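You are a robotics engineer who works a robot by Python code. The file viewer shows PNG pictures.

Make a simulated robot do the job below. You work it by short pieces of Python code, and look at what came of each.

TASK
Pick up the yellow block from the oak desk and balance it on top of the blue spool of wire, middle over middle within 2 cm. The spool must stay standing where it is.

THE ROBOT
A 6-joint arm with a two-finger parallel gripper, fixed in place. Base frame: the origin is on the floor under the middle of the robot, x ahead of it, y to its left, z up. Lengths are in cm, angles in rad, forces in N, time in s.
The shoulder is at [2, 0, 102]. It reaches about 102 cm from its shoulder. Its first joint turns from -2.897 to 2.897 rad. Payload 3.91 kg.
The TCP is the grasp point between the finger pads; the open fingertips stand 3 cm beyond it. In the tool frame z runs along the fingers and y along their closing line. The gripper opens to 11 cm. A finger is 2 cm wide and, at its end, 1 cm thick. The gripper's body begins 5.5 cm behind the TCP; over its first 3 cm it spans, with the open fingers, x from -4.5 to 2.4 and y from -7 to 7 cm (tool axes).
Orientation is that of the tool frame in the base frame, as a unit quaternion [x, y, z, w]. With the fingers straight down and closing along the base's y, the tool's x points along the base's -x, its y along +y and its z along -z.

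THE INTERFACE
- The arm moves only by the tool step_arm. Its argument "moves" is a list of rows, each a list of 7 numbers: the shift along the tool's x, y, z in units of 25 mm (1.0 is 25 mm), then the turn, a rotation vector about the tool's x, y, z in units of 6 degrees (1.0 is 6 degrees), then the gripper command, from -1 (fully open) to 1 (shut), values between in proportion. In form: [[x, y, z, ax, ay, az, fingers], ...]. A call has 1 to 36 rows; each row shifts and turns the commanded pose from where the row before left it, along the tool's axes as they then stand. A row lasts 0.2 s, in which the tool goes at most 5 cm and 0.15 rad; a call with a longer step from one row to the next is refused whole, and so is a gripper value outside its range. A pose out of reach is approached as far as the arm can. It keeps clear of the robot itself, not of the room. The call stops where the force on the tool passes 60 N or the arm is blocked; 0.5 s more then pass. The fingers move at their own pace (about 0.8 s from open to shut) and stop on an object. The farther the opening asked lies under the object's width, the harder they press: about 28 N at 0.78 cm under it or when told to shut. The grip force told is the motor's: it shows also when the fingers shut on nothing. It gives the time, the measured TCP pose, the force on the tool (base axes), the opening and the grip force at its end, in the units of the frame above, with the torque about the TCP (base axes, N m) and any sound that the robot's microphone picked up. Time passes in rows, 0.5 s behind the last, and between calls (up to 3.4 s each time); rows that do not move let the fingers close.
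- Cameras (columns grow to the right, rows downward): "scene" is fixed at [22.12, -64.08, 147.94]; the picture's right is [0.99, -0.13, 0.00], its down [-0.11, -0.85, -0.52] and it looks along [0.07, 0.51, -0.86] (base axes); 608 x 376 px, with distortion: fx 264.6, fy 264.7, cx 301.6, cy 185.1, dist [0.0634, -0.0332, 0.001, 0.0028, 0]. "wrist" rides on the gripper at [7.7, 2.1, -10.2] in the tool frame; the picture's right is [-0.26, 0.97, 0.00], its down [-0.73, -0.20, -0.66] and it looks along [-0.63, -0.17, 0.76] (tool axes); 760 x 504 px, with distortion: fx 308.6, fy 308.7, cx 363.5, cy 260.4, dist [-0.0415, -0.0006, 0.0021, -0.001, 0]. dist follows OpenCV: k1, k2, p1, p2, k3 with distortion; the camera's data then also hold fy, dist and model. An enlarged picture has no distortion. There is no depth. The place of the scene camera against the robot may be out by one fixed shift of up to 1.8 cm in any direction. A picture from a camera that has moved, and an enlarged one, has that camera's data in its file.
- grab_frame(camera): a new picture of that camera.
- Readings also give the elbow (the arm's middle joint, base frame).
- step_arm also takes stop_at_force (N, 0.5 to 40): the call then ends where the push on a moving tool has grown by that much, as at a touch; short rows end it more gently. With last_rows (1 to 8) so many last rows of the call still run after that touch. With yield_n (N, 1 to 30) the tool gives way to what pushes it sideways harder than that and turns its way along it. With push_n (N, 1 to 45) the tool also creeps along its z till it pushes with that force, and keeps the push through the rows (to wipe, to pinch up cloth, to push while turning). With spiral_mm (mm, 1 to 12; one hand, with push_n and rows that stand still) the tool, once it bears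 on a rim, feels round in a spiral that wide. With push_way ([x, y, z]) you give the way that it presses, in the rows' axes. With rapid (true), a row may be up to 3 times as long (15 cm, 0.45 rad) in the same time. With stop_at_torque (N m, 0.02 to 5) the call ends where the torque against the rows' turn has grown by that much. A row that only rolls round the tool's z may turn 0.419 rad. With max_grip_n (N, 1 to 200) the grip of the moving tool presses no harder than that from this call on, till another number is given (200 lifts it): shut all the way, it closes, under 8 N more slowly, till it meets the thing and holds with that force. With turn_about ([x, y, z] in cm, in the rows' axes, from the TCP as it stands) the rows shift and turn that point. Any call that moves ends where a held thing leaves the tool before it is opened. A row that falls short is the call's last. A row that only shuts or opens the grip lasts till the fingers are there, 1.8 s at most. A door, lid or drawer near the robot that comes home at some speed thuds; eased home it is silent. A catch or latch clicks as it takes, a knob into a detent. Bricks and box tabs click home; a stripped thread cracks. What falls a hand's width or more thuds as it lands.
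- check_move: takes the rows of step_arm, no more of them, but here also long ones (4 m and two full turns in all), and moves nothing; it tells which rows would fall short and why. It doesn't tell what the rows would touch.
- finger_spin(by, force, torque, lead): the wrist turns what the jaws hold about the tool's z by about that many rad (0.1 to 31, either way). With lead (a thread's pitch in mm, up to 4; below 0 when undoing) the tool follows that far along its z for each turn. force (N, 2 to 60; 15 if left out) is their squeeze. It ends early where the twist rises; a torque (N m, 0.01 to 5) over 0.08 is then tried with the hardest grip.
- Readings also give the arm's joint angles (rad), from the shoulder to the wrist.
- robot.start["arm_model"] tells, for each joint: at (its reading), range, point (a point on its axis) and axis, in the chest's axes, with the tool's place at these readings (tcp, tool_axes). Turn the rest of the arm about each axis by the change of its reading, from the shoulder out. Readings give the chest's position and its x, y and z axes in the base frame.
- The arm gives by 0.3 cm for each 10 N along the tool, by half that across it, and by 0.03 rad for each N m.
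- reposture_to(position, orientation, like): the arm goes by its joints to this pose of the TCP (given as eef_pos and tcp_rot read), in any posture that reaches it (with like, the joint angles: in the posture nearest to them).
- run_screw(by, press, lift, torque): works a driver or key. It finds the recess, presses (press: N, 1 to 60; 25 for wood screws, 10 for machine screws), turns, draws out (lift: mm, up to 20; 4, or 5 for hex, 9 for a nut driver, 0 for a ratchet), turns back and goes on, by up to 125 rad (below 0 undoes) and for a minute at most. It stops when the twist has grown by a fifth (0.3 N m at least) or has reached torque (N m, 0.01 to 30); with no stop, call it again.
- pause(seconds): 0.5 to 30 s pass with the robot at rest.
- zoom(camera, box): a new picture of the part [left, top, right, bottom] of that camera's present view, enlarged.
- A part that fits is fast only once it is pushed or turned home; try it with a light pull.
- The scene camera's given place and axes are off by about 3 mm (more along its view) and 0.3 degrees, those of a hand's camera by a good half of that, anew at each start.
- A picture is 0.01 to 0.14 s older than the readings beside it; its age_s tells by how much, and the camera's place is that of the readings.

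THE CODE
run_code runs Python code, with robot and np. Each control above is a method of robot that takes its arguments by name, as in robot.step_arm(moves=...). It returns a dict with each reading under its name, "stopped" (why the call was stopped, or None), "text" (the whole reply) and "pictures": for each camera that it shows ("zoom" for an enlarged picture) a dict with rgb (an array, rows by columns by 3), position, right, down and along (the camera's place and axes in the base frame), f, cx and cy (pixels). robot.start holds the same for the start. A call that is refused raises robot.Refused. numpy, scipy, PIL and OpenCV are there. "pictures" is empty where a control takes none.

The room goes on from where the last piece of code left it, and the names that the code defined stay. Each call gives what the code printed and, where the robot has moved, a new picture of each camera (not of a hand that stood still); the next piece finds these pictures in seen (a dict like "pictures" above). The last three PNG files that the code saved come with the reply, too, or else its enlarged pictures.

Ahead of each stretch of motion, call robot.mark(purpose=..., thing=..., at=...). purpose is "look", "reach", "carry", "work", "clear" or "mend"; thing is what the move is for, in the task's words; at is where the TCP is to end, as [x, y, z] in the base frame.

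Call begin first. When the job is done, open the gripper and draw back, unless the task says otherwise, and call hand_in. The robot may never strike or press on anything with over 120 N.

Request:
begin()

```text
The code runs in /workdir/runs/start0.
time: 0.0
eef_pos: [52.99, -4.71, 107.48]
tcp_rot: [-0.001, 1.0, -0.001, 0.001]
contact_force: [0.3, -0.5, 0.4]
moment: [-0.03, 0.0, 0.01]
opening: 10.99
grip_force: 0.1
joint angles: [0.091, 0.4, 0.0, 1.45, 0.0, 1.29, -0.093]
elbow: [15.4, -1.23, 142.01]
chest position: [-0.08, -0.03, 101.91]
chest axes: [[1.0, 0.0002, 0.0], [-0.0002, 1.0, 0.0], [0.0, 0.0, 1.0]]
at 0 s; pictures: scene, wrist
```

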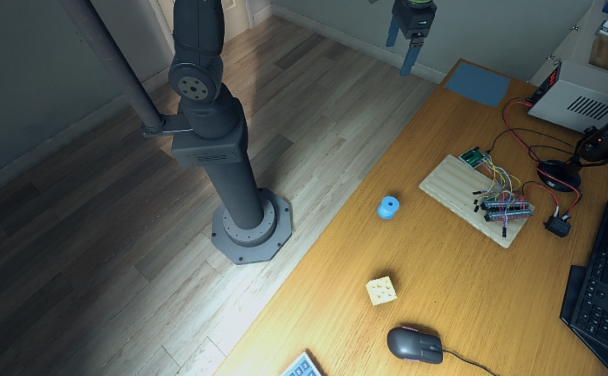

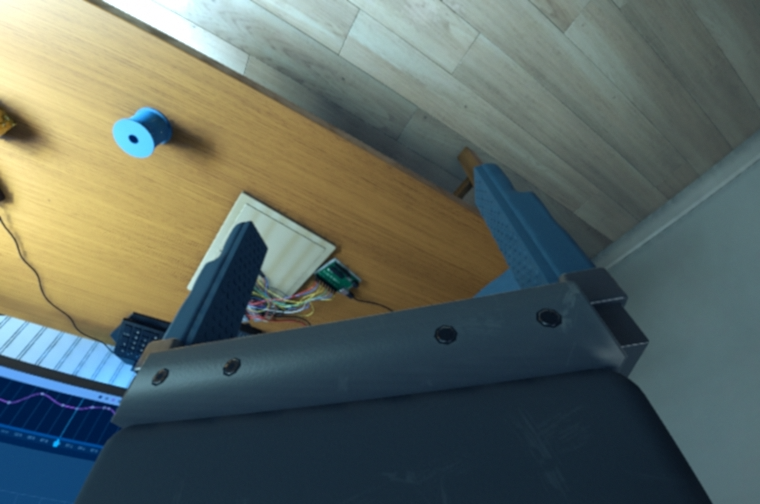

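```python
import cv2
from PIL import Image
print(robot.start.keys())
for k,v in robot.start['pictures'].items():
    print(k,{a:b for a,b in v.items() if a!='rgb'})
print(robot.start['arm_model'])
z1=robot.zoom(camera='scene',box=[350,260,414,324])['pictures']['zoom']
z2=robot.zoom(camera='scene',box=[356,176,420,240])['pictures']['zoom']
z3=robot.zoom(camera='wrist',box=[95,85,195,185])['pictures']['zoom']
for z in (z1,z2,z3): print({a:b for a,b in z.items() if a!='rgb'}, z['rgb'].shape)
```

```text
dict_keys(['stopped', 'text', 'time', 'eef_pos', 'tcp_rot', 'contact_force', 'moment', 'opening', 'grip_force', 'joint angles', 'elbow', 'chest position', 'chest axes', 'pictures', 'arm_model'])
scene {'position': array([ 22.12, -64.08, 147.94]), 'right': array([ 0.9917, -0.1283,  0.    ]), 'down': array([-0.11  , -0.85  , -0.5151]), 'along': array([ 0.0661,  0.5108, -0.8571]), 'f': 264.6, 'cx': 301.6, 'cy': 185.1, 'fy': 264.7, 'dist': array([ 0.0634, -0.0332,  0.001 ,  0.0028,  0.    ]), 'model': 'radial', 'age_s': 0.035}
wrist {'position': array([ 45.38,  -2.65, 117.58]), 'right': array([ 2.573e-01,  9.663e-01, -1.000e-04]), 'down': array([ 0.7278, -0.1938,  0.6578]), 'along': array([ 0.6357, -0.1693, -0.7531]), 'f': 308.6, 'cx': 363.5, 'cy': 260.4, 'fy': 308.7, 'dist': array([-0.0415, -0.0006,  0.0021, -0.001 ,  0.    ]), 'model': 'radial', 'age_s': 0.042}
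{'at': [0.09111, 0.40003, 0.0, 1.45072, -0.00017, 1.28927, -0.09163], 'range': [[-2.86234, 2.86234], [-1.46608, 2.05949], [0.0, 0.0], [0.03491, 2.6529], [-2.86234, 2.86234], [-2.00713, 2.00713], [-3.00197, 3.00197]], 'point': [[2.0, 0.0, -17.0], [2.0, 0.0, 0.0], [6.89, -0.45, 11.61], [15.54, -1.24, 39.85], [26.96, -2.28, 33.43], [53.0, -4.66, 25.92], [53.01, -4.66, 18.92]], 'axis': [[0.0, 0.0, -1.0], [0.0909, 0.9959, 0.0], [0.0, 0.0, 0.0], [0.0909, 0.9959, 0.0], [0.9571, -0.0874, -0.2763], [0.0909, 0.9959, -0.0002], [0.0015, -0.0004, -1.0]], 'slides': [False, False, False, False, False, False, False], 'tcp': [53.03, -4.66, 5.42], 'tool_axes': [[-1.0, -0.0007, -0.0015], [-0.0007, 1.0, -0.0004], [0.0015, -0.0004, -1.0]]}
{'position': array([ 22.12, -64.08, 147.94]), 'right': array([ 0.9917, -0.1283,  0.    ]), 'down': array([-0.11  , -0.85  , -0.5151]), 'along': array([ 0.0661,  0.5108, -0.8571]), 'f': 1591.8, 'cx': -170.3, 'cy': -442.6, 'age_s': 0.035} (378, 608, 3)
{'position': array([ 22.12, -64.08, 147.94]), 'right': array([ 0.9917, -0.1283,  0.    ]), 'down': array([-0.11  , -0.85  , -0.5151]), 'along': array([ 0.0661,  0.5108, -0.8571]), 'f': 1571.3, 'cx': -202.6, 'cy': 53.7, 'age_s': 0.035} (378, 608, 3)
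{'position': array([ 45.38,  -2.65, 117.58]), 'right': array([ 2.573e-01,  9.663e-01, -1.000e-04]), 'down': array([ 0.7278, -0.1938,  0.6578]), 'along': array([ 0.6357, -0.1693, -0.7531]), 'f': 1430.3, 'cx': 1431.0, 'cy': 860.5, 'age_s': 0.042} (505, 760, 3)
at 0 s; pictures: 002_zoom.png, 003_zoom.png, 004_zoom.png
```

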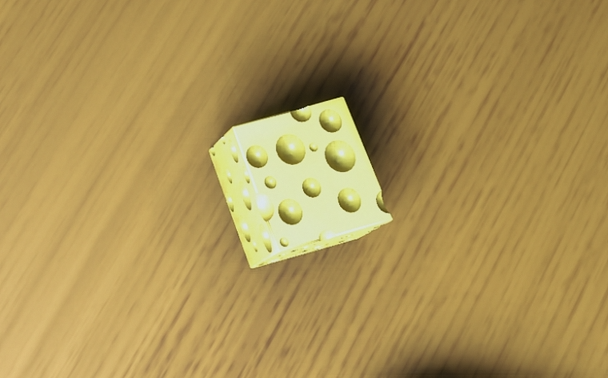

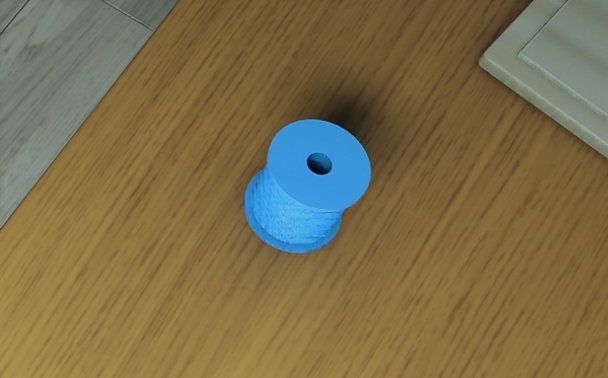

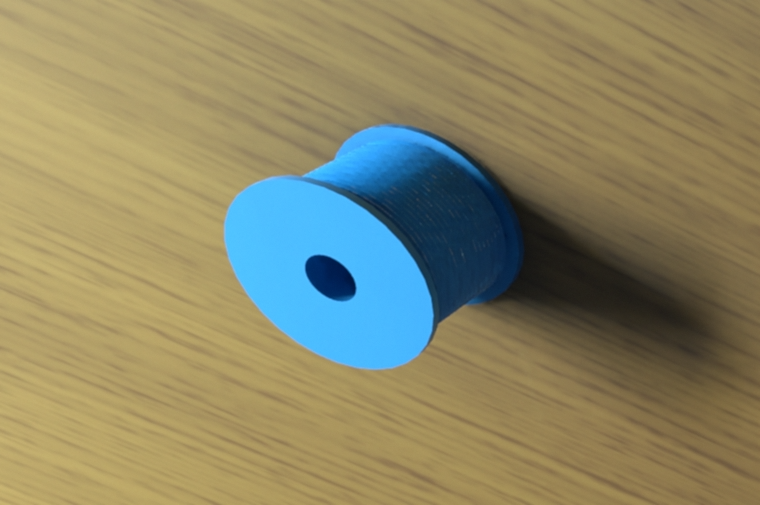

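```python
def ray(p,u,v):
    if 'dist' in p:
        K=np.array([[p['f'],0,p['cx']],[0,p.get('fy',p['f']),p['cy']],[0,0,1]])
        x,y=cv2.undistortPoints(np.array([[[u,v]]],float),K,np.array(p['dist']))[0,0]
    else:
        x=(u-p['cx'])/p['f']; y=(v-p['cy'])/p['f']
    d=x*np.array(p['right'])+y*np.array(p['down'])+np.array(p['along'])
    return np.array(p['position'],float), d/np.linalg.norm(d)
def tri(*rs):
    A=np.zeros((3,3));b=np.zeros(3)
    for o,d in rs:
        M=np.eye(3)-np.outer(d,d);A+=M;b+=M@o
    X=np.linalg.solve(A,b)
    return X,[np.linalg.norm(np.cross(X-o,d)) for o,d in rs]
def onz(p,u,v,z):
    o,d=ray(p,u,v); return o+d*(z-o[2])/d[2]
def proj(p,X):
    q=np.array(X)-p['position']; c=np.array([q@p['right'],q@p['down'],q@p['along']])
    if 'dist' in p:
        K=np.array([[p['f'],0,p['cx']],[0,p.get('fy',p['f']),p['cy']],[0,0,1]])
        return cv2.projectPoints(c.reshape(1,3),np.zeros(3),np.zeros(3),K,np.array(p['dist']))[0].ravel()
    return np.array([p['cx']+p['f']*c[0]/c[2],p['cy']+p['f']*c[1]/c[2]])
print(tri(ray(z2,319,163.5),ray(z3,330.5,277.5)))
z4=robot.zoom(camera='wrist',box=[0,80,80,160])['pictures']['zoom']
z5=robot.zoom(camera='scene',box=[370,10,450,90])['pictures']['zoom']
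z6=robot.zoom(camera='wrist',box=[180,170,380,330])['pictures']['zoom']
```

```text
(array([ 50.93610954, -33.15993378,  80.46562084]), [np.float64(0.44200323532674785), np.float64(0.4420032353267304)])
at 0 s; pictures: 005_zoom.png, 006_zoom.png, 007_zoom.png
```

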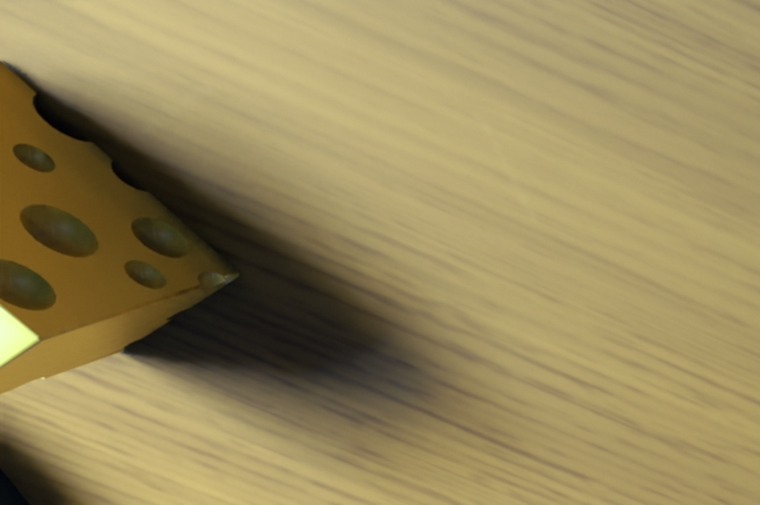

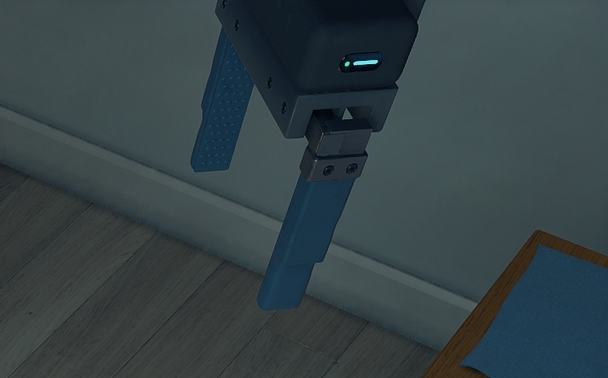

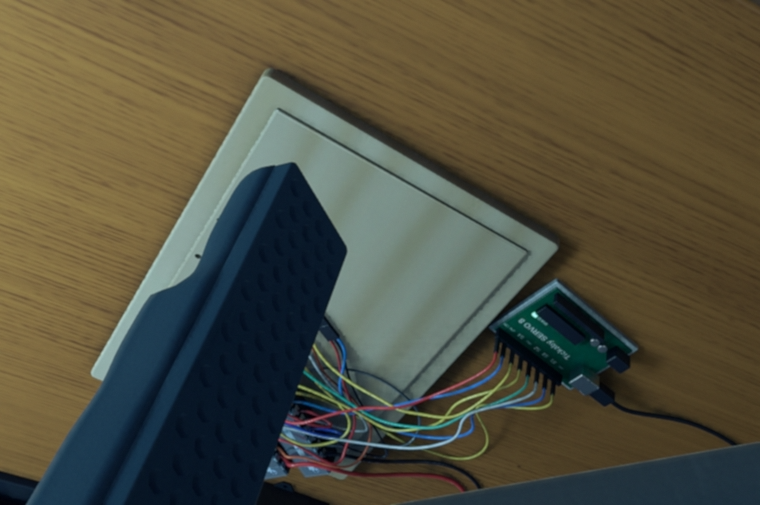

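```python
for X in ([52,0.79,104.48],[54,0.79,104.48],[52,-11.21,104.48],[54,-11.21,104.48],[52,-10.21,104.48],[54,-10.21,104.48]):
    print(X,proj(z5,X),proj(z6,X))
# block top corner (+x,+y)
print('block top corner',tri(ray(z1,343,97),ray(z4,39,339)))
print('board corner',tri(ray(z2,479,62),ray(z6,266,72)))
print('board in corner',tri(ray(z2,517,55),ray(z6,277,110)))
z7=robot.zoom(camera='scene',box=[410,135,500,205])['pictures']['zoom']
Image.fromarray(z1['rgb'][70:290,190:410]).resize((880,880),Image.BICUBIC).save('a.png')
Image.fromarray(z7['rgb']).resize((1216,756),Image.BICUBIC).save('b.png')
Image.fromarray(np.clip(z5['rgb'][130:330,160:360]*2.0,0,255).astype('uint8')).resize((800,800),Image.BICUBIC).save('c.png')
```

```text
[52, 0.79, 104.48] [170.07818718 190.27254495] [1000.17910123  -30.17635996]
[54, 0.79, 104.48] [204.34196346 187.5561409 ] [1002.81650808   91.38679516]
[52, -11.21, 104.48] [234.58771783 328.11903972] [239.10591313 154.53872708]
[54, -11.21, 104.48] [271.88775828 324.87713401] [299.03989422 247.41314626]
[52, -10.21, 104.48] [228.75934846 315.6647515 ] [294.8360023  141.01284228]
[54, -10.21, 104.48] [265.78600237 312.47222882] [351.11840492 235.86740883]
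block top corner (array([ 44.68997841, -52.08905027,  80.0643202 ]), [np.float64(0.35472467153748194), np.float64(0.35472467153747633)])
board corner (array([ 63.10049729, -26.35092191,  75.86263383]), [np.float64(0.502053957455458), np.float64(0.5020539574554699)])
board in corner (array([ 64.87082842, -26.53816209,  76.48418572]), [np.float64(0.512045562035679), np.float64(0.5120455620356883)])
at 0 s; pictures: a.png, b.png, c.png
```

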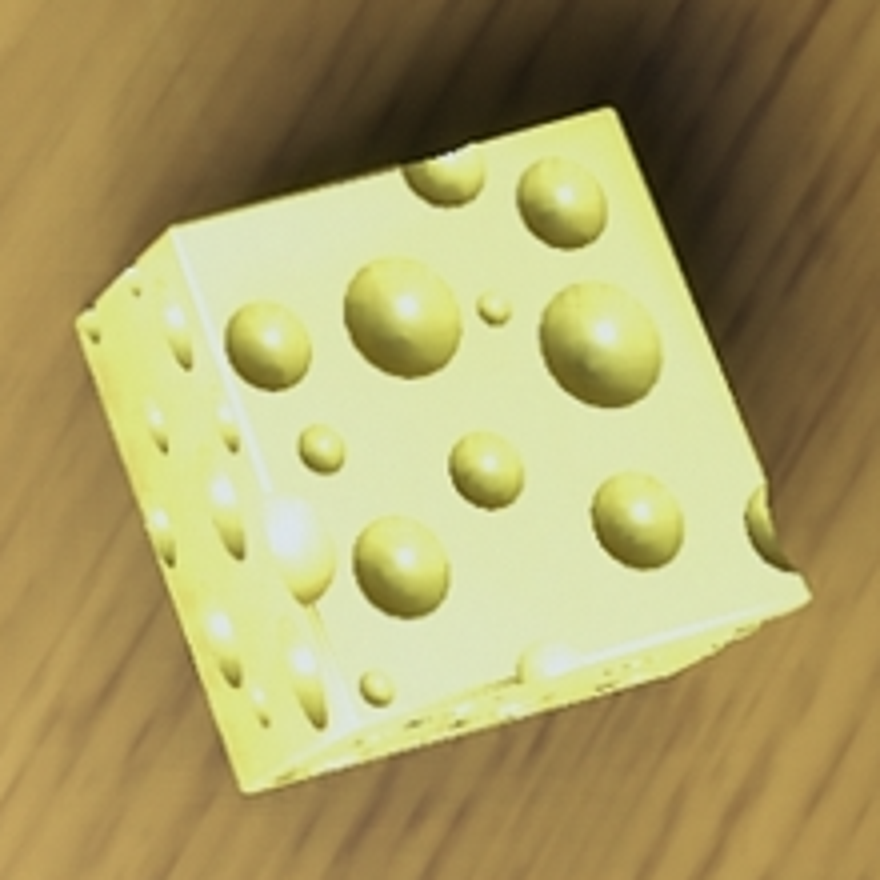

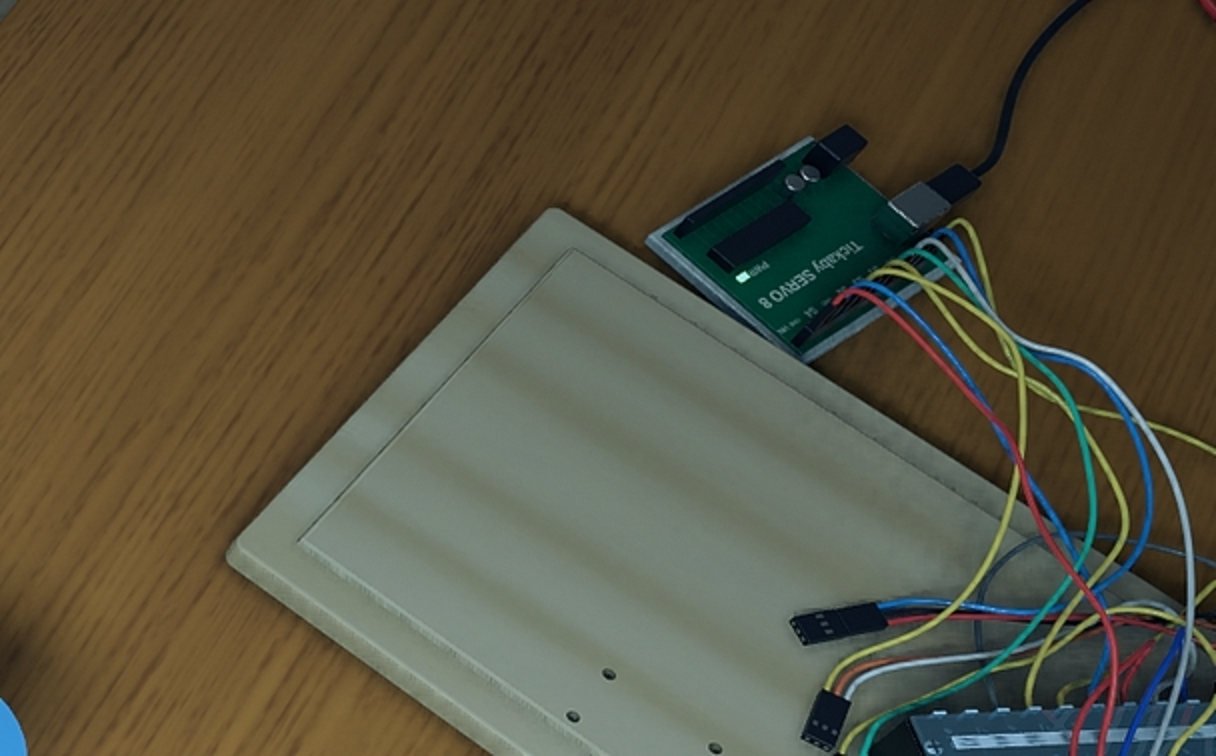

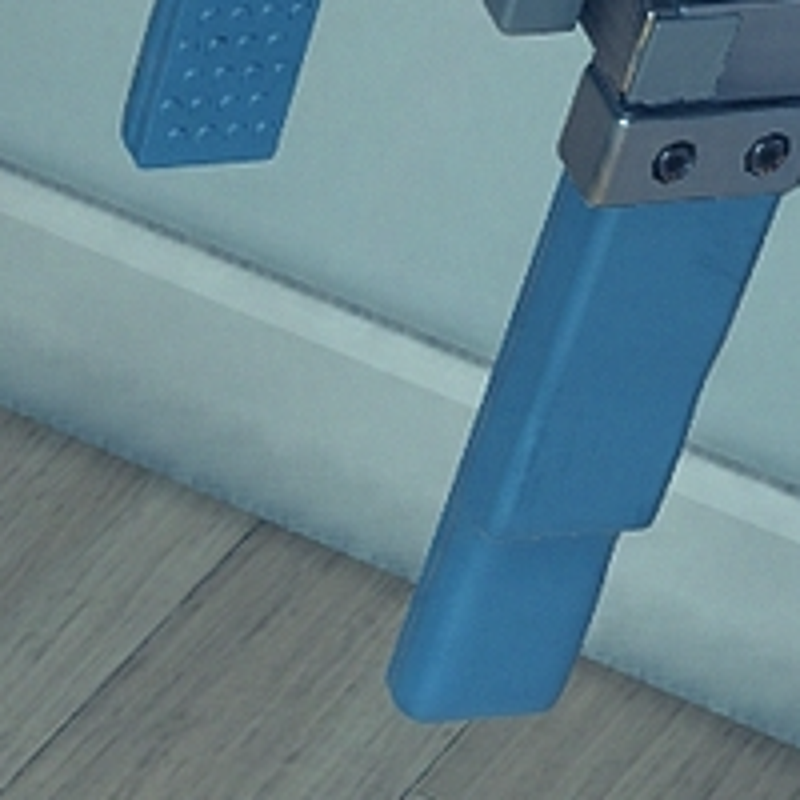

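```python
from scipy.optimize import least_squares
from scipy.spatial.transform import Rotation as Rot
def adj(p,s,r=(0,0,0)):
    q=dict(p); R=Rot.from_rotvec(r).as_matrix()
    q['position']=np.array(p['position'])+s
    for k in('right','down','along'): q[k]=R@np.array(p[k])
    return q
known=[([52,0.79,104.48],(194.7,171.5)),([54,0.79,104.48],(228.3,169.2)),([52,-11.21,104.48],(261.5,311)),([54,-11.21,104.48],(299,308))]
pairs=[((z2,319,163.5),(z3,330.5,277.5)),((z1,342.8,96.3),(z4,39,339)),((z7,149.5,270.5),(z6,277,110)),((z7,286.5,124.5),(z6,529,252)),((z7,371,138),(z6,535,315))]
def res(x):
    s=x[:3];r=x[3:6];rw=x[6:9];out=[]
    for X,uv in known: out+=list((proj(adj(z5,s,r),X)-uv)/2.0)
    for a,b in pairs:
        o1,d1=ray(adj(a[0],s,r),*a[1:]);o2,d2=ray(adj(b[0],np.zeros(3),rw),*b[1:])
        n=np.cross(d1,d2);n/=np.linalg.norm(n); out.append((o1-o2)@n/0.08)
    out+=list(s/1.1)+list(r/0.004)+list(rw/0.002)
    return out
f=least_squares(res,np.zeros(9));print(f.x,np.round(f.fun,2))
S,RS,RW=f.x[:3],f.x[3:6],f.x[6:9]
for a,b in pairs: print(tri(ray(adj(a[0],S,RS),*a[1:]),ray(adj(b[0],np.zeros(3),RW),*b[1:])))
```

```text
[-3.20167082e-01  6.02346800e-01 -1.30059605e+00 -3.11778864e-03
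 -1.43643059e-04  7.01679726e-03  1.02920548e-03  7.13263936e-04
 -1.79223528e-03] [-0.47 -0.19  0.26 -0.33 -0.63  0.15 -0.26  0.1   0.77  0.34  0.61 -0.41
 -0.57 -0.29  0.55 -1.18 -0.78 -0.04  1.75  0.51  0.36 -0.9 ]
(array([ 50.42980962, -33.10924932,  80.18844985]), [np.float64(0.030648556817229708), np.float64(0.03064855681720978)])
(array([ 44.23461927, -51.80472051,  80.03465667]), [np.float64(0.013448060474046505), np.float64(0.013448060474041451)])
(array([ 64.27123894, -26.39499915,  76.32000315]), [np.float64(0.02457352248734368), np.float64(0.024573522487368073)])
(array([ 76.12665927, -17.46624402,  76.22375512]), [np.float64(0.01657253685600048), np.float64(0.01657253685601774)])
(array([ 81.00690384, -18.84747407,  75.91193854]), [np.float64(0.022977990092528294), np.float64(0.02297799009255024)])
at 0 s; pictures: none, as the robot has not moved
```

```python
Z1=adj(z1,S,RS);Z2=adj(z2,S,RS);Z3=adj(z3,np.zeros(3),RW);Z4=adj(z4,np.zeros(3),RW)
def a2(u,v): return (190+(u+.5)/4-.5,70+(v+.5)/4-.5)
# box: corners (sx,sy,top)
obs=[(Z1,(1,1,1),a2(613,105)),(Z1,(-1,1,1),a2(172,228)),(Z1,(1,-1,1),a2(813,598)),(Z1,(-1,-1,1),a2(360,730)),(Z1,(-1,1,0),a2(75,320)),(Z1,(-1,-1,0),a2(245,796)),(Z1,(1,-1,0),a2(672,677)),(Z4,(1,1,1),(39,339)),(Z4,(1,1,0),(240,275))]
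def corner(x,c):
    cx,cy,z0,a,b,h,th=x
    return np.array([cx+c[0]*a/2*np.cos(th)-c[1]*b/2*np.sin(th),cy+c[0]*a/2*np.sin(th)+c[1]*b/2*np.cos(th),z0+c[2]*h])
def r2(x): return np.concatenate([proj(p,corner(x,c))-uv for p,c,uv in obs])
fb=least_squares(r2,[42,-54,75,5,5,5,0.2]);print(fb.x,np.degrees(fb.x[6]),np.round(fb.fun,1))
for p,c,uv in obs[:4]: print(c,onz(p,*uv,80.03))
# spool top
for p,pts in ((Z3,[(224,232),(280,177),(380,369),(432,310),(290,344),(370,217)]),(Z2,[(268,158),(310,119),(371,172),(330,209)])):
    for uv in pts:
        X=onz(p,*uv,80.19);print(np.round(X,2),np.linalg.norm(X[:2]-[50.43,-33.11]))
for z in (74.5,75,75.5):
  print(z,[round(np.linalg.norm(onz(Z3,*uv,z)[:2]-[50.43,-33.11]),2) for uv in [(385,124),(470,157),(523,250)]],[round(np.linalg.norm(onz(Z2,*uv,z)[:2]-[50.43,-33.11]),2) for uv in [(244,205),(262,239),(300,253)]])
```

```text
[ 42.17584472 -54.49734269  75.25059726   4.77607434   4.81773426
   4.78213586   0.12498479] 7.161100828423278 [ 0.6  0.6  0.3 -0.2  0.5  0.9 -0.6  0.2  0.2 -0.2 -0.  -0.3  0.7 -1.1
 -0.   0.  -0.  -0.9]
(1, 1, 1) [ 44.23017495 -51.7855779   80.03      ]
(-1, 1, 1) [ 39.49238167 -52.41252385  80.03      ]
(1, -1, 1) [ 44.837684   -56.55779677  80.03      ]
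(-1, -1, 1) [ 40.13150189 -57.18224614  80.03      ]
[ 48.84 -34.86  80.19] 2.3706525137843384
[ 48.13 -32.52  80.19] 2.3758647139228777
[ 52.8  -33.63  80.19] 2.4229064886810026
[ 51.83 -31.2   80.19] 2.3722177285109805
[ 51.62 -35.43  80.19] 2.609539667085387
[ 49.48 -31.07  80.19] 2.247999266340803
[ 48.08 -32.53  80.19] 2.417939854321766
[ 50.66 -30.73  80.19] 2.3901599415059733
[ 52.7  -33.84  80.19] 2.3848279450261964
[ 50.22 -35.47  80.19] 2.3687325661648453
74.5 [np.float64(2.27), np.float64(1.84), np.float64(2.09)] [np.float64(2.18), np.float64(2.0), np.float64(2.12)]
75 [np.float64(2.31), np.float64(2.15), np.float64(2.27)] [np.float64(2.29), np.float64(2.27), np.float64(2.32)]
75.5 [np.float64(2.41), np.float64(2.48), np.float64(2.49)] [np.float64(2.43), np.float64(2.54), np.float64(2.53)]
at 0 s; pictures: none, as the robot has not moved
```

```python
SC=adj(robot.start['pictures']['scene'],S,RS)
print('mouse edge',[np.round(onz(SC,*uv,76.5),1) for uv in [(388,338),(397,327),(415,329),(440,337)]])
def Rdown(th): return np.array([[-np.cos(th),-np.sin(th),0],[-np.sin(th),np.cos(th),0],[0,0,-1]]).T
def gcmd(w): return float(np.clip(1-w/5.5,-1,1))
def bez(P,n,ease=True):
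    P=np.array(P,float); from math import comb
    t=np.linspace(0,1,600);k=len(P)-1
    C=sum(comb(k,i)*((1-t)**(k-i)*t**i)[:,None]*P[i] for i in range(k+1))
    L=np.r_[0,np.cumsum(np.linalg.norm(np.diff(C,axis=0),axis=1))]
    u=np.linspace(0,1,n+1)[1:]; s=u*u*(3-2*u) if ease else u
    return np.stack([np.interp(s*L[-1],L,C[:,j]) for j in range(3)],1),s
def mkrows(p0,R0,pts,s,R1,g0,g1):
    rv=Rot.from_matrix(R0.T@R1).as_rotvec();rows=[];p=np.array(p0,float);R=R0
    for q,si in zip(pts,s):
        Rn=R0@Rot.from_rotvec(rv*si).as_matrix()
        rows.append([*(R.T@(q-p)/2.5),*(Rot.from_matrix(R.T@Rn).as_rotvec()/np.radians(6)),g0+(g1-g0)*si])
        p=q;R=Rn
    return [[float(v) for v in r] for r in rows]
def pose(r): return np.array(r['eef_pos'],float),Rot.from_quat(r['tcp_rot']).as_matrix()
p0,R0=pose(robot.start)
B=fb.x.copy()
tgt=np.array([B[0],B[1],87.0])
pts,s=bez([p0,[B[0]+1,B[1]+5,100],tgt],19)
rows=mkrows(p0,R0,pts,s,Rdown(B[6]),-1,gcmd(8))
print(max(np.linalg.norm(r[:3])*2.5 for r in rows))
c=robot.check_move(moves=rows);print(c['text'])
```

```text
mouse edge [array([ 41.3, -64.1,  76.5]), array([ 44. , -62.3,  76.5]), array([ 47.9, -63.1,  76.5]), array([ 52.9, -65.2,  76.5])]
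4.456278554072679
every row is in reach
at 0 s; pictures: scene, wrist
```

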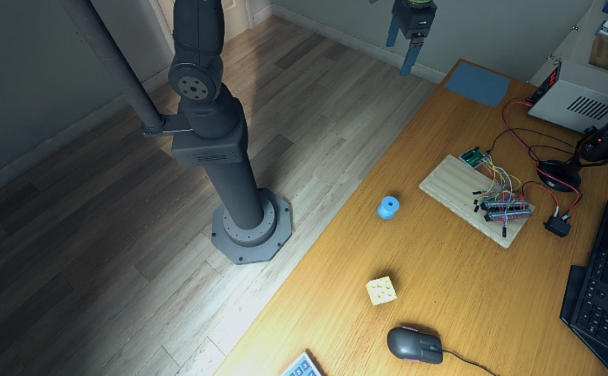

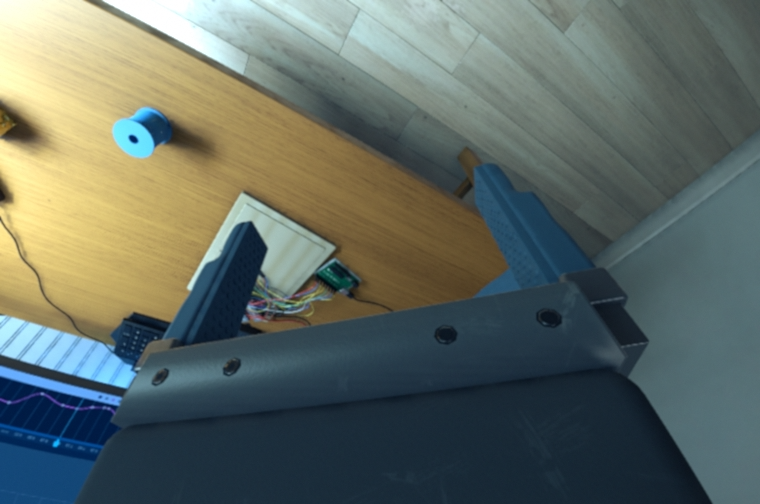

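```python
robot.mark(purpose='reach',thing='yellow block',at=[float(B[0]),float(B[1]),79.2])
r=robot.step_arm(moves=rows);print(r['text'])
w=robot.grab_frame(camera='wrist')['pictures']['wrist']
def drawbox(p,x,name,sc=2):
    im=cv2.resize(p['rgb'],None,fx=sc,fy=sc,interpolation=cv2.INTER_CUBIC).copy()
    for a in(-1,1):
        for b in(-1,1):
            for t in(0,1):
                uv=(proj(p,corner(x,(a,b,t)))+.5)*sc-.5; cv2.circle(im,tuple(int(round(v)) for v in uv),3,(255,0,0),-1)
    Image.fromarray(im).save(name)
drawbox(w,B,'a.png')
```

```text
time: 4.5
eef_pos: [42.12, -54.36, 86.8]
tcp_rot: [-0.061, 0.998, 0.003, 0.002]
contact_force: [-0.7, -0.3, -0.4]
moment: [-0.01, -0.04, -0.01]
opening: 7.91
grip_force: 0.1
joint angles: [0.935, 0.977, 0.0, 1.058, 0.007, 1.108, -1.061]
elbow: [21.47, -26.95, 127.55]
joints allow a turn about the tool's z of: [4.014, -1.92]
chest position: [-0.08, -0.03, 101.91]
chest axes: [[1.0, 0.0, 0.0], [0.0, 1.0, 0.0], [0.0, 0.0, 1.0]]
at 4 s; pictures: scene, wrist, a.png
```

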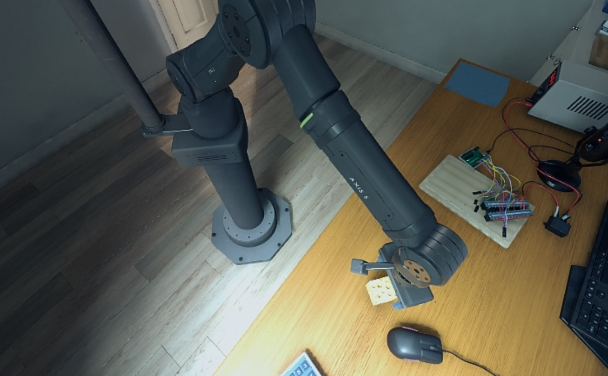

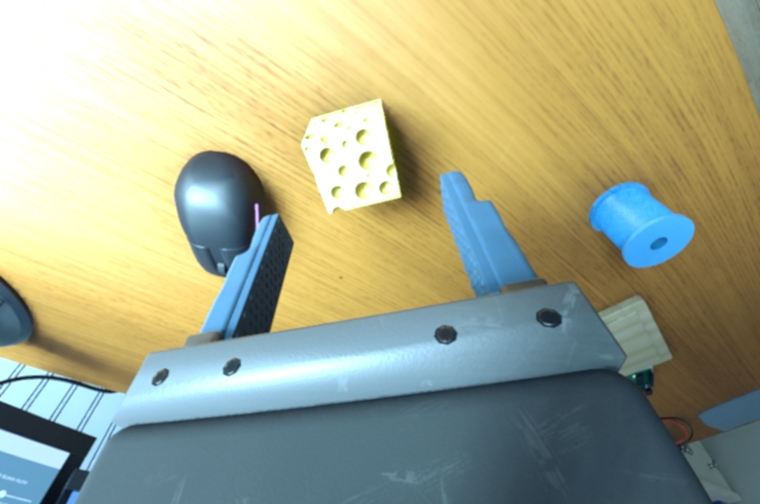

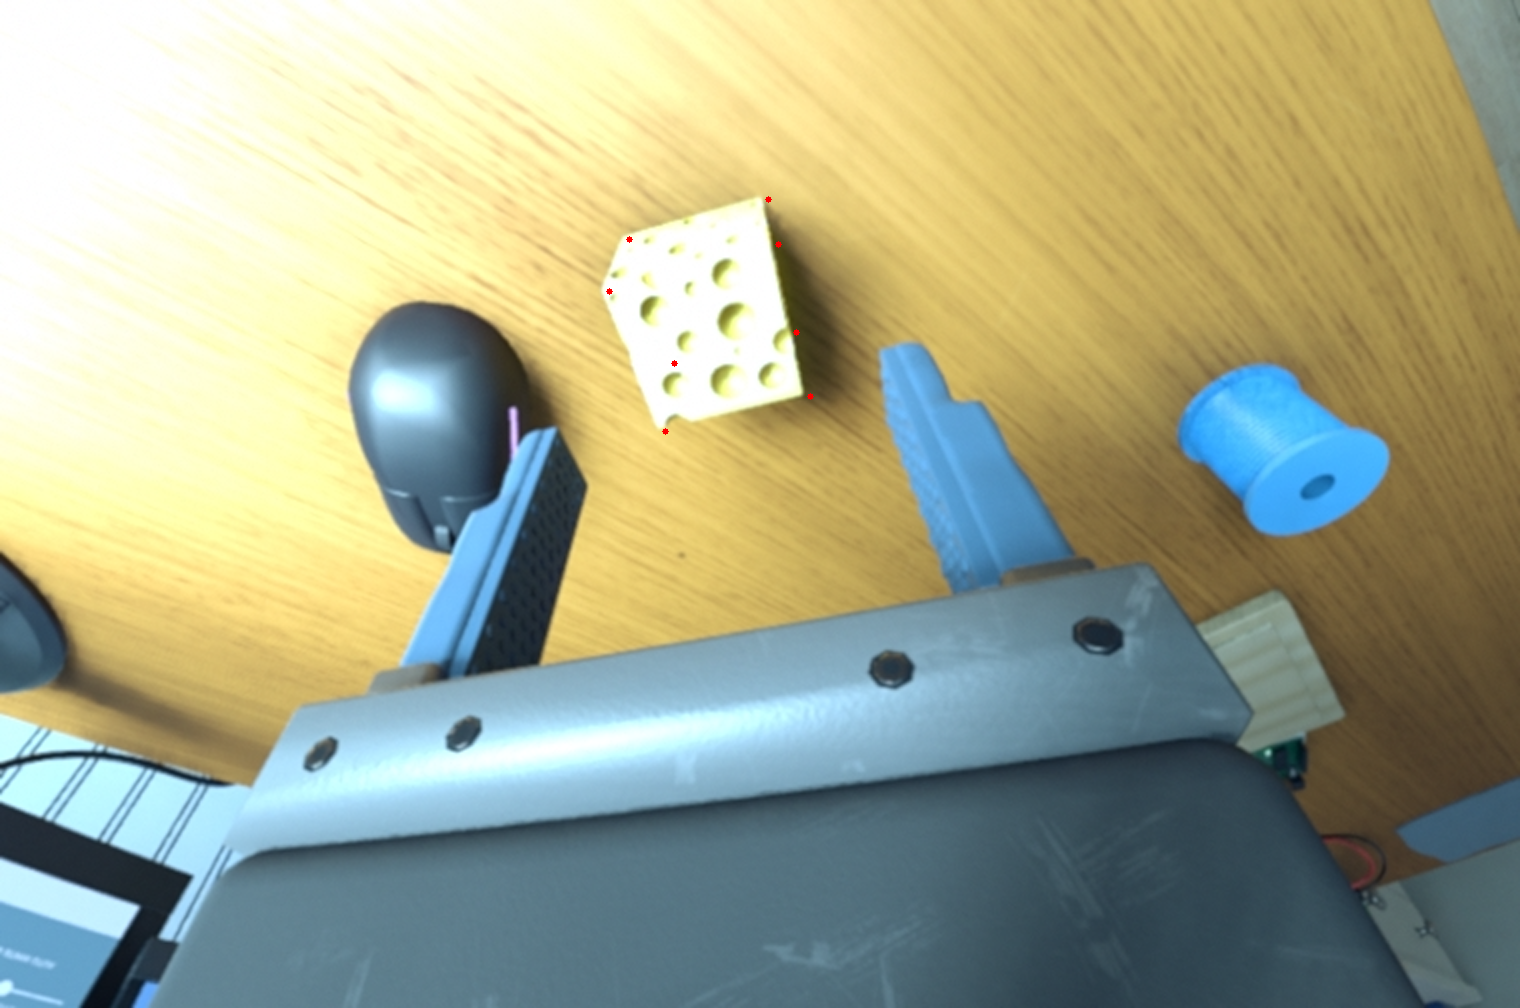

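```python
z8=robot.zoom(camera='wrist',box=[285,88,420,223])['pictures']['zoom']
z9=robot.zoom(camera='wrist',box=[580,170,705,280])['pictures']['zoom']
print(proj(z9,[50.43,-33.11,80.19]))
for c in [(1,1,1),(1,-1,1),(-1,-1,1),(-1,1,1),(-1,-1,0),(-1,1,0)]: print(c,proj(z8,corner(B,c)))
```

```text
[463.32569837 344.36717426]
(1, 1, 1) [572.1423855  412.35682181]
(1, -1, 1) [305.8747299  475.35968484]
(-1, -1, 1) [203.56824992 217.41993384]
(-1, 1, 1) [514.57432458 129.9010031 ]
(-1, -1, 0) [239.72746554 119.87622228]
(-1, 1, 0) [495.82689601  44.27657032]
at 4 s; pictures: 014_zoom.png, 015_zoom.png
```

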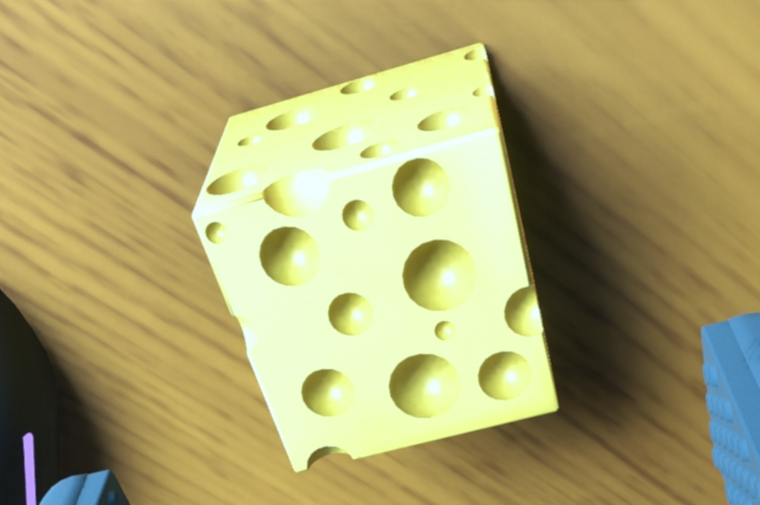

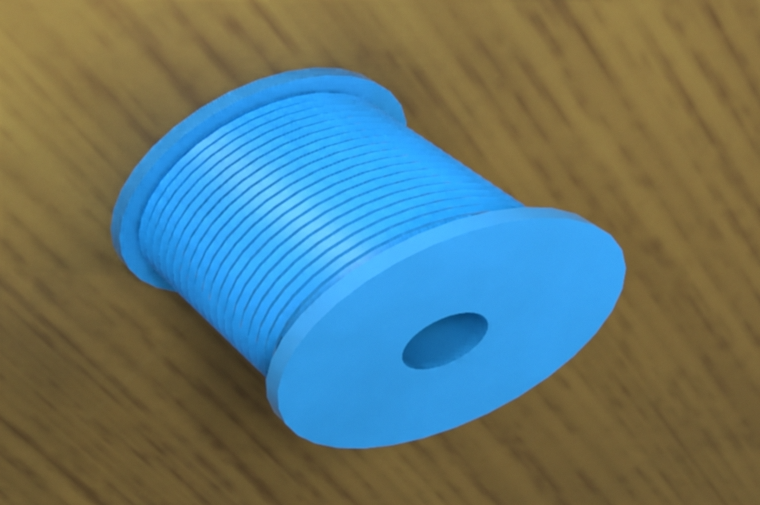

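```python
print('spool',tri(ray(z3,330.5,277.5),ray(z9,445,341)))
print('corner',tri(ray(z4,39,339),ray(z8,559,410)))
obs=[(z8,(1,1,1),(559,410)),(z8,(1,-1,1),(296,473)),(z8,(-1,-1,1),(191,214)),(z8,(-1,1,1),(500,128)),(z8,(-1,-1,0),(230,117)),(z8,(-1,1,0),(484,42)),(z4,(1,1,1),(39,339)),(z4,(1,1,0),(240,275))]
def r3(x): return np.concatenate([(proj(p,corner(x,c))-uv)*(1 if p is z8 else .3) for p,c,uv in obs])
f3=least_squares(r3,B);print(f3.x,np.degrees(f3.x[6]),np.round(f3.fun,1))
p1,R1=pose(r)
for y in(-3.955,3.955):
    for x in (1,-1): print(x,y,proj(w,p1+R1@[x,y,3]),proj(z8,p1+R1@[x,y,3]))
```

```text
spool (array([ 50.51716079, -33.26627543,  80.03936794]), [np.float64(0.05438731245210333), np.float64(0.05438731245211998)])
corner (array([ 44.30914345, -52.03953573,  79.89928622]), [np.float64(0.059475895344664284), np.float64(0.05947589534465966)])
[ 42.18484521 -54.70352801  75.05245147   4.82395747   4.81983942
   4.81170485   0.12318525] 7.057994717324884 [ 0.3  0.8 -0.5 -0.   0.6 -0.1 -0.2 -0.5 -0.2  0.1 -0.2  0.5  0.1 -1.4
  0.3 -1.7]
1 -3.955 [278.3726279  206.29669795] [108.79022203 442.48502851]
-1 -3.955 [294.23296897 237.32099893] [167.43893673 556.38933347]
1 3.955 [437.63006242 167.78149283] [692.94518988 300.2457428 ]
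-1 3.955 [442.01527135 204.54240067] [708.2348059  435.93897834]
at 4 s; pictures: none, as the robot has not moved
```

```python
B=f3.x.copy(); SP=np.array([50.5,-33.25,80.04])
RG=Rdown(B[6])
g=np.array([B[0],B[1],78.9])
robot.mark(purpose='reach',thing='yellow block',at=[float(v) for v in g])
pts,s=bez([p1,[B[0],B[1],84],g],6)
rows=mkrows(p1,R1,pts,s,RG,gcmd(8),gcmd(8))+[[0,0,0,0,0,0,1]]
r=robot.step_arm(moves=rows,max_grip_n=15);print(r['text'])
```

```text
time: 7.9
eef_pos: [42.06, -54.76, 78.98]
tcp_rot: [-0.062, 0.998, -0.001, -0.003]
contact_force: [-0.2, 0.7, -0.6]
moment: [0.0, -0.01, -0.02]
opening: 4.81
grip_force: 13.6
joint angles: [0.935, 1.1, 0.0, 1.047, -0.007, 0.998, -1.054]
elbow: [23.39, -29.08, 123.74]
joints allow a turn about the tool's z of: [4.014, -1.92]
chest position: [-0.08, -0.03, 101.91]
chest axes: [[1.0, 0.0, 0.0], [0.0, 1.0, 0.0], [0.0, 0.0, 1.0]]
at 8 s; pictures: scene, wrist
```

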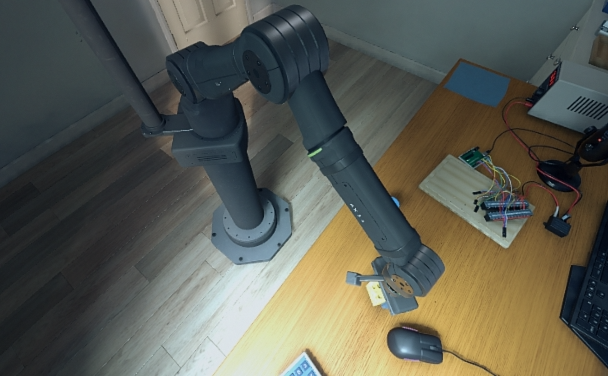

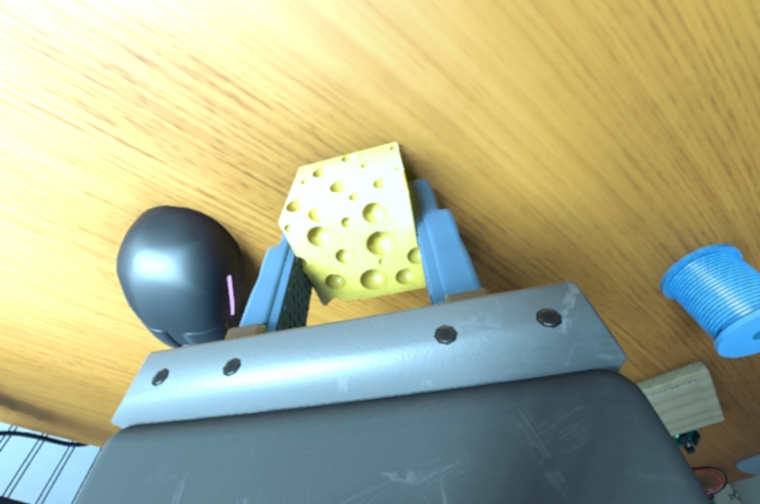

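```python
p2,R2=pose(r)
off=np.array([B[0]-p2[0],0.0])
zpl=p2[2]+SP[2]-B[2]
pl=np.array([SP[0]-off[0],SP[1],zpl]);print(pl)
robot.mark(purpose='carry',thing='yellow block',at=[float(v) for v in pl])
hov=pl+[0,0,2.2]
pts,s=bez([p2,p2+[0,0,13],hov+[0,0,7],hov],15)
print(np.round(pts,1))
rows=mkrows(p2,R2,pts,s,RG,1,1)
r=robot.step_arm(moves=rows);print(r['text'])
z10=robot.zoom(camera='wrist',box=[250,110,460,320])['pictures']['zoom']
z11=robot.zoom(camera='scene',box=[356,166,420,230])['pictures']['zoom']
```

```text
[ 50.37515479 -33.25        83.96754853]
[[ 42.1 -54.8  79.4]
 [ 42.1 -54.7  80.5]
 [ 42.2 -54.3  82.1]
 [ 42.6 -53.4  84.1]
 [ 43.2 -51.9  86.1]
 [ 44.  -49.7  87.9]
 [ 45.  -47.2  89.2]
 [ 46.1 -44.4  90. ]
 [ 47.2 -41.6  90.4]
 [ 48.2 -38.9  90.3]
 [ 49.1 -36.5  89.8]
 [ 49.8 -34.7  88.9]
 [ 50.2 -33.6  87.6]
 [ 50.4 -33.3  86.6]
 [ 50.4 -33.2  86.2]]
time: 11.4
eef_pos: [50.4, -33.22, 86.11]
tcp_rot: [-0.062, 0.998, 0.001, 0.002]
contact_force: [0.3, 0.9, 0.1]
moment: [0.0, -0.04, -0.06]
opening: 4.83
grip_force: 13.5
joint angles: [0.604, 0.813, 0.0, 1.4, 0.005, 0.929, -0.731]
elbow: [25.6, -16.3, 132.79]
joints allow a turn about the tool's z of: [3.665, -2.269]
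chest position: [-0.08, -0.03, 101.91]
chest axes: [[1.0, 0.0, 0.0], [0.0, 1.0, 0.0], [0.0, 0.0, 1.0]]
at 11 s; pictures: scene, wrist, 019_zoom.png, 020_zoom.png
```

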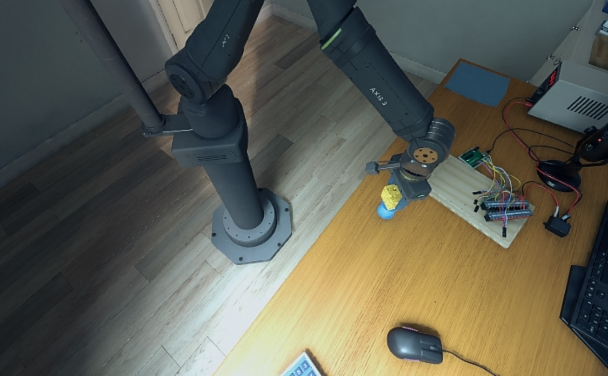

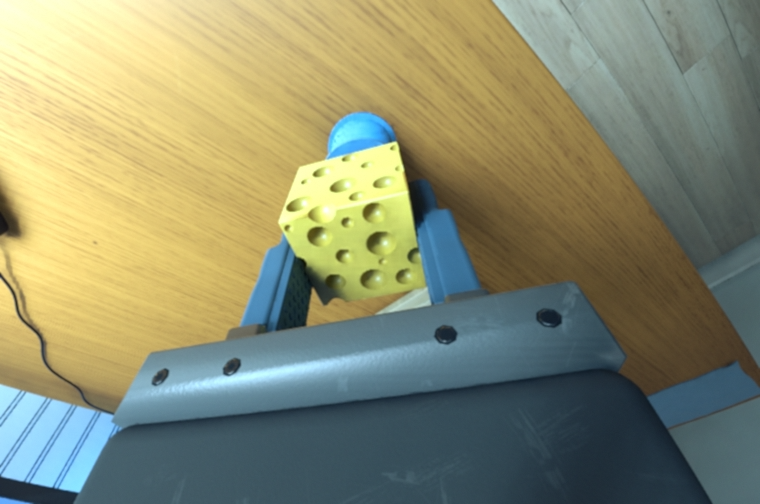

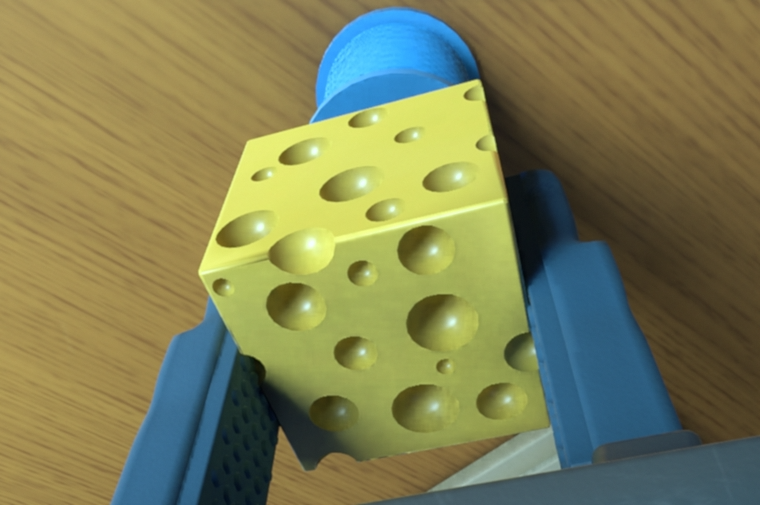

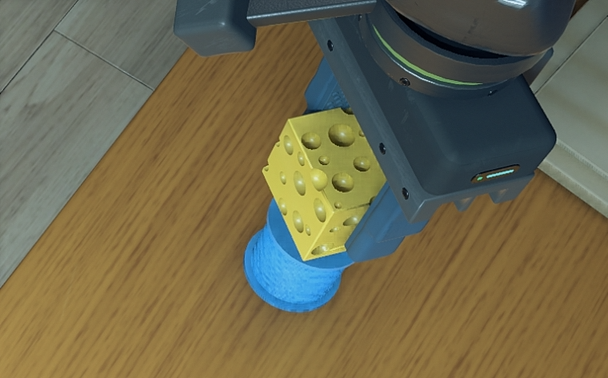

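```python
obs=[(z10,(1,1,1),(551,428)),(z10,(1,-1,1),(306,472)),(z10,(-1,-1,1),(198,273)),(z10,(-1,1,1),(508,199)),(z10,(-1,-1,0),(246,141)),(z10,(-1,1,0),(481,79))]
def r4(y):
    x=[y[0],y[1],y[2],4.82,4.82,4.82,y[3]]
    return np.concatenate([(proj(p,corner(x,c))-uv) for p,c,uv in obs])
f4=least_squares(r4,[50.4,-33.2,82,0.12]);print(f4.x,np.round(f4.fun,1))
im=cv2.resize(z10['rgb'],None,fx=2,fy=2).copy()
for z in(75.1,80.04):
    for a in np.linspace(0,2*np.pi,48):
        uv=proj(z10,[SP[0]+2.39*np.cos(a),SP[1]+2.39*np.sin(a),z])*2+.5;cv2.circle(im,tuple(int(round(v)) for v in uv),2,(255,0,0),-1)
Image.fromarray(im[0:500,450:1150]).save('a.png')
```

```text
[ 50.33078642 -33.4965754   82.26588537   0.12382382] [ 0.5 -0.9 -0.9  0.1  0.3  0.8  0.6  1.3  0.7 -0.9 -1.4 -1. ]
at 11 s; pictures: a.png
```

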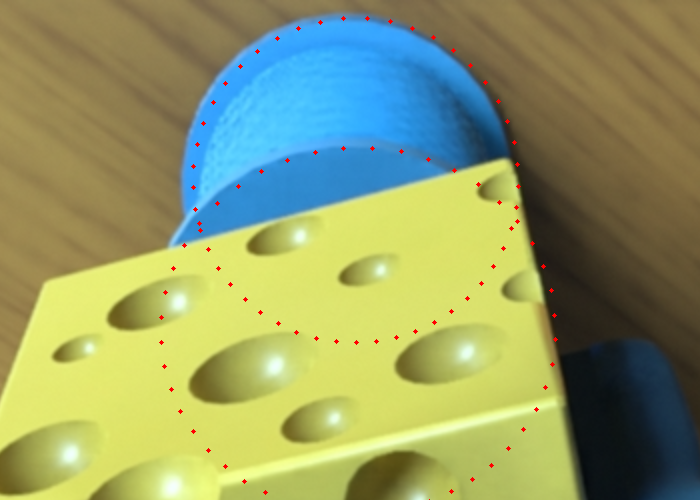

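```python
p3,R3=pose(r)
dz=np.cumsum([.4,.45,.45,.3,.2,.15,.1,.1,.1,.1,.1,.1])
s=np.clip(dz/1.6,0,1)
pts=np.array([p3+[0.08*si,0.1*si,-d] for d,si in zip(dz,s)])
rows=mkrows(p3,R3,pts,s,R3,1,1)
r=robot.step_arm(moves=rows,stop_at_force=3);print(r['stopped']);print(r['text'])
z12=robot.zoom(camera='wrist',box=[250,110,460,320])['pictures']['zoom']
z13=robot.zoom(camera='scene',box=[356,166,420,230])['pictures']['zoom']
```

```text
stopped in row 11: the force on the tool changed by as much as was asked; the commanded pose now lies on the row's line, as far along as the tool got
time: 14.0
eef_pos: [50.52, -33.13, 83.97]
tcp_rot: [-0.062, 0.998, -0.004, 0.0]
contact_force: [0.4, -0.2, 0.1]
moment: [0.02, 0.02, -0.01]
opening: 4.83
grip_force: 13.0
joint angles: [0.599, 0.848, 0.0, 1.405, -0.005, 0.885, -0.719]
elbow: [26.51, -16.7, 131.83]
joints allow a turn about the tool's z of: [3.665, -2.269]
chest position: [-0.08, -0.03, 101.91]
chest axes: [[1.0, 0.0, 0.0], [0.0, 1.0, 0.0], [0.0, 0.0, 1.0]]
stopped in row 11: the force on the tool changed by as much as was asked; the commanded pose now lies on the row's line, as far along as the tool got
at 14 s; pictures: scene, wrist, 023_zoom.png, 024_zoom.png
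```

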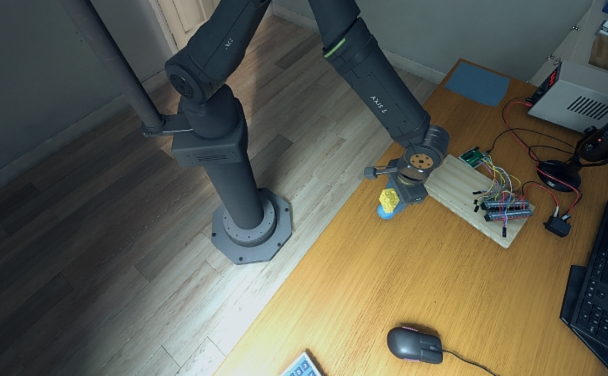

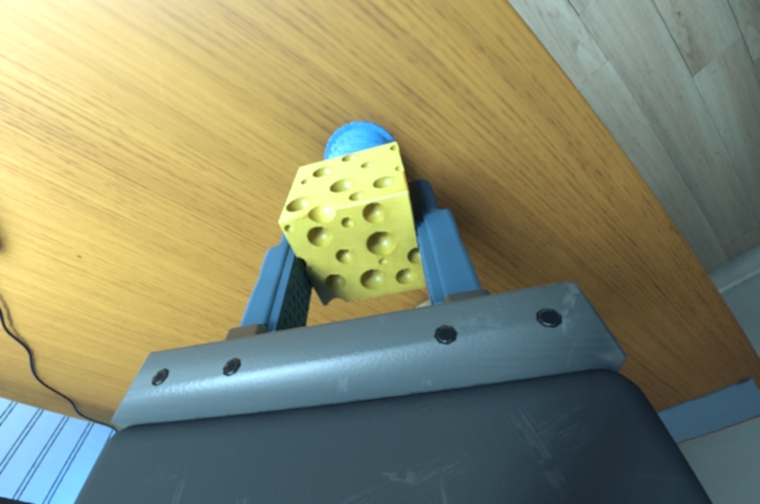

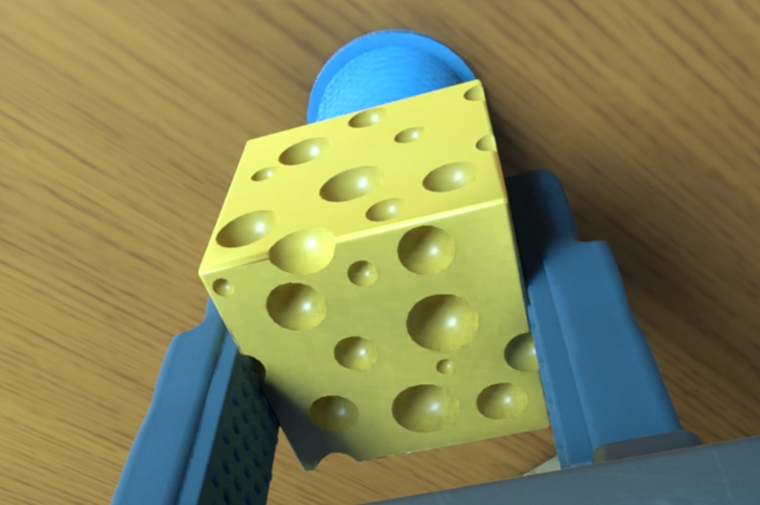

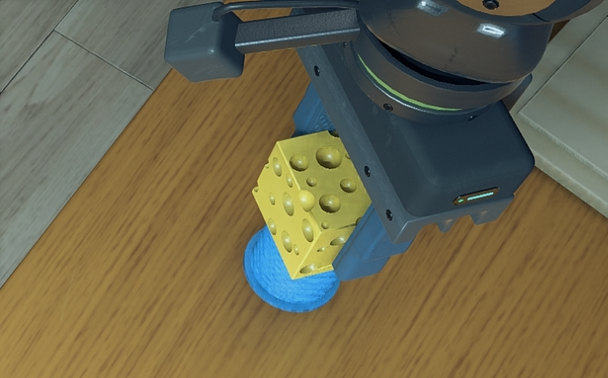

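```python
p4,R4=pose(r)
up=p4+[0,0,15]
robot.mark(purpose='clear',thing='yellow block',at=[float(v) for v in up])
pts,s=bez([p4,up],8)
rows=[[0,0,0,0,0,0,gcmd(8)]]+mkrows(p4,R4,pts,s,R4,gcmd(8),-1)
r=robot.step_arm(moves=rows);print(r['text'])
z14=robot.zoom(camera='wrist',box=[300,60,420,180])['pictures']['zoom']
z15=robot.zoom(camera='scene',box=[356,176,420,240])['pictures']['zoom']
```

```text
time: 16.7
eef_pos: [50.38, -33.25, 99.21]
tcp_rot: [-0.062, 0.998, 0.001, 0.003]
contact_force: [-0.2, 0.5, 0.1]
moment: [-0.04, 0.01, -0.01]
opening: 10.9
grip_force: 0.1
joint angles: [0.604, 0.642, 0.0, 1.314, 0.003, 1.182, -0.728]
elbow: [20.53, -12.59, 137.32]
joints allow a turn about the tool's z of: [3.665, -2.269]
chest position: [-0.08, -0.03, 101.91]
chest axes: [[1.0, 0.0, 0.0], [0.0, 1.0, 0.0], [0.0, 0.0, 1.0]]
at 17 s; pictures: scene, wrist, 027_zoom.png, 028_zoom.png
```

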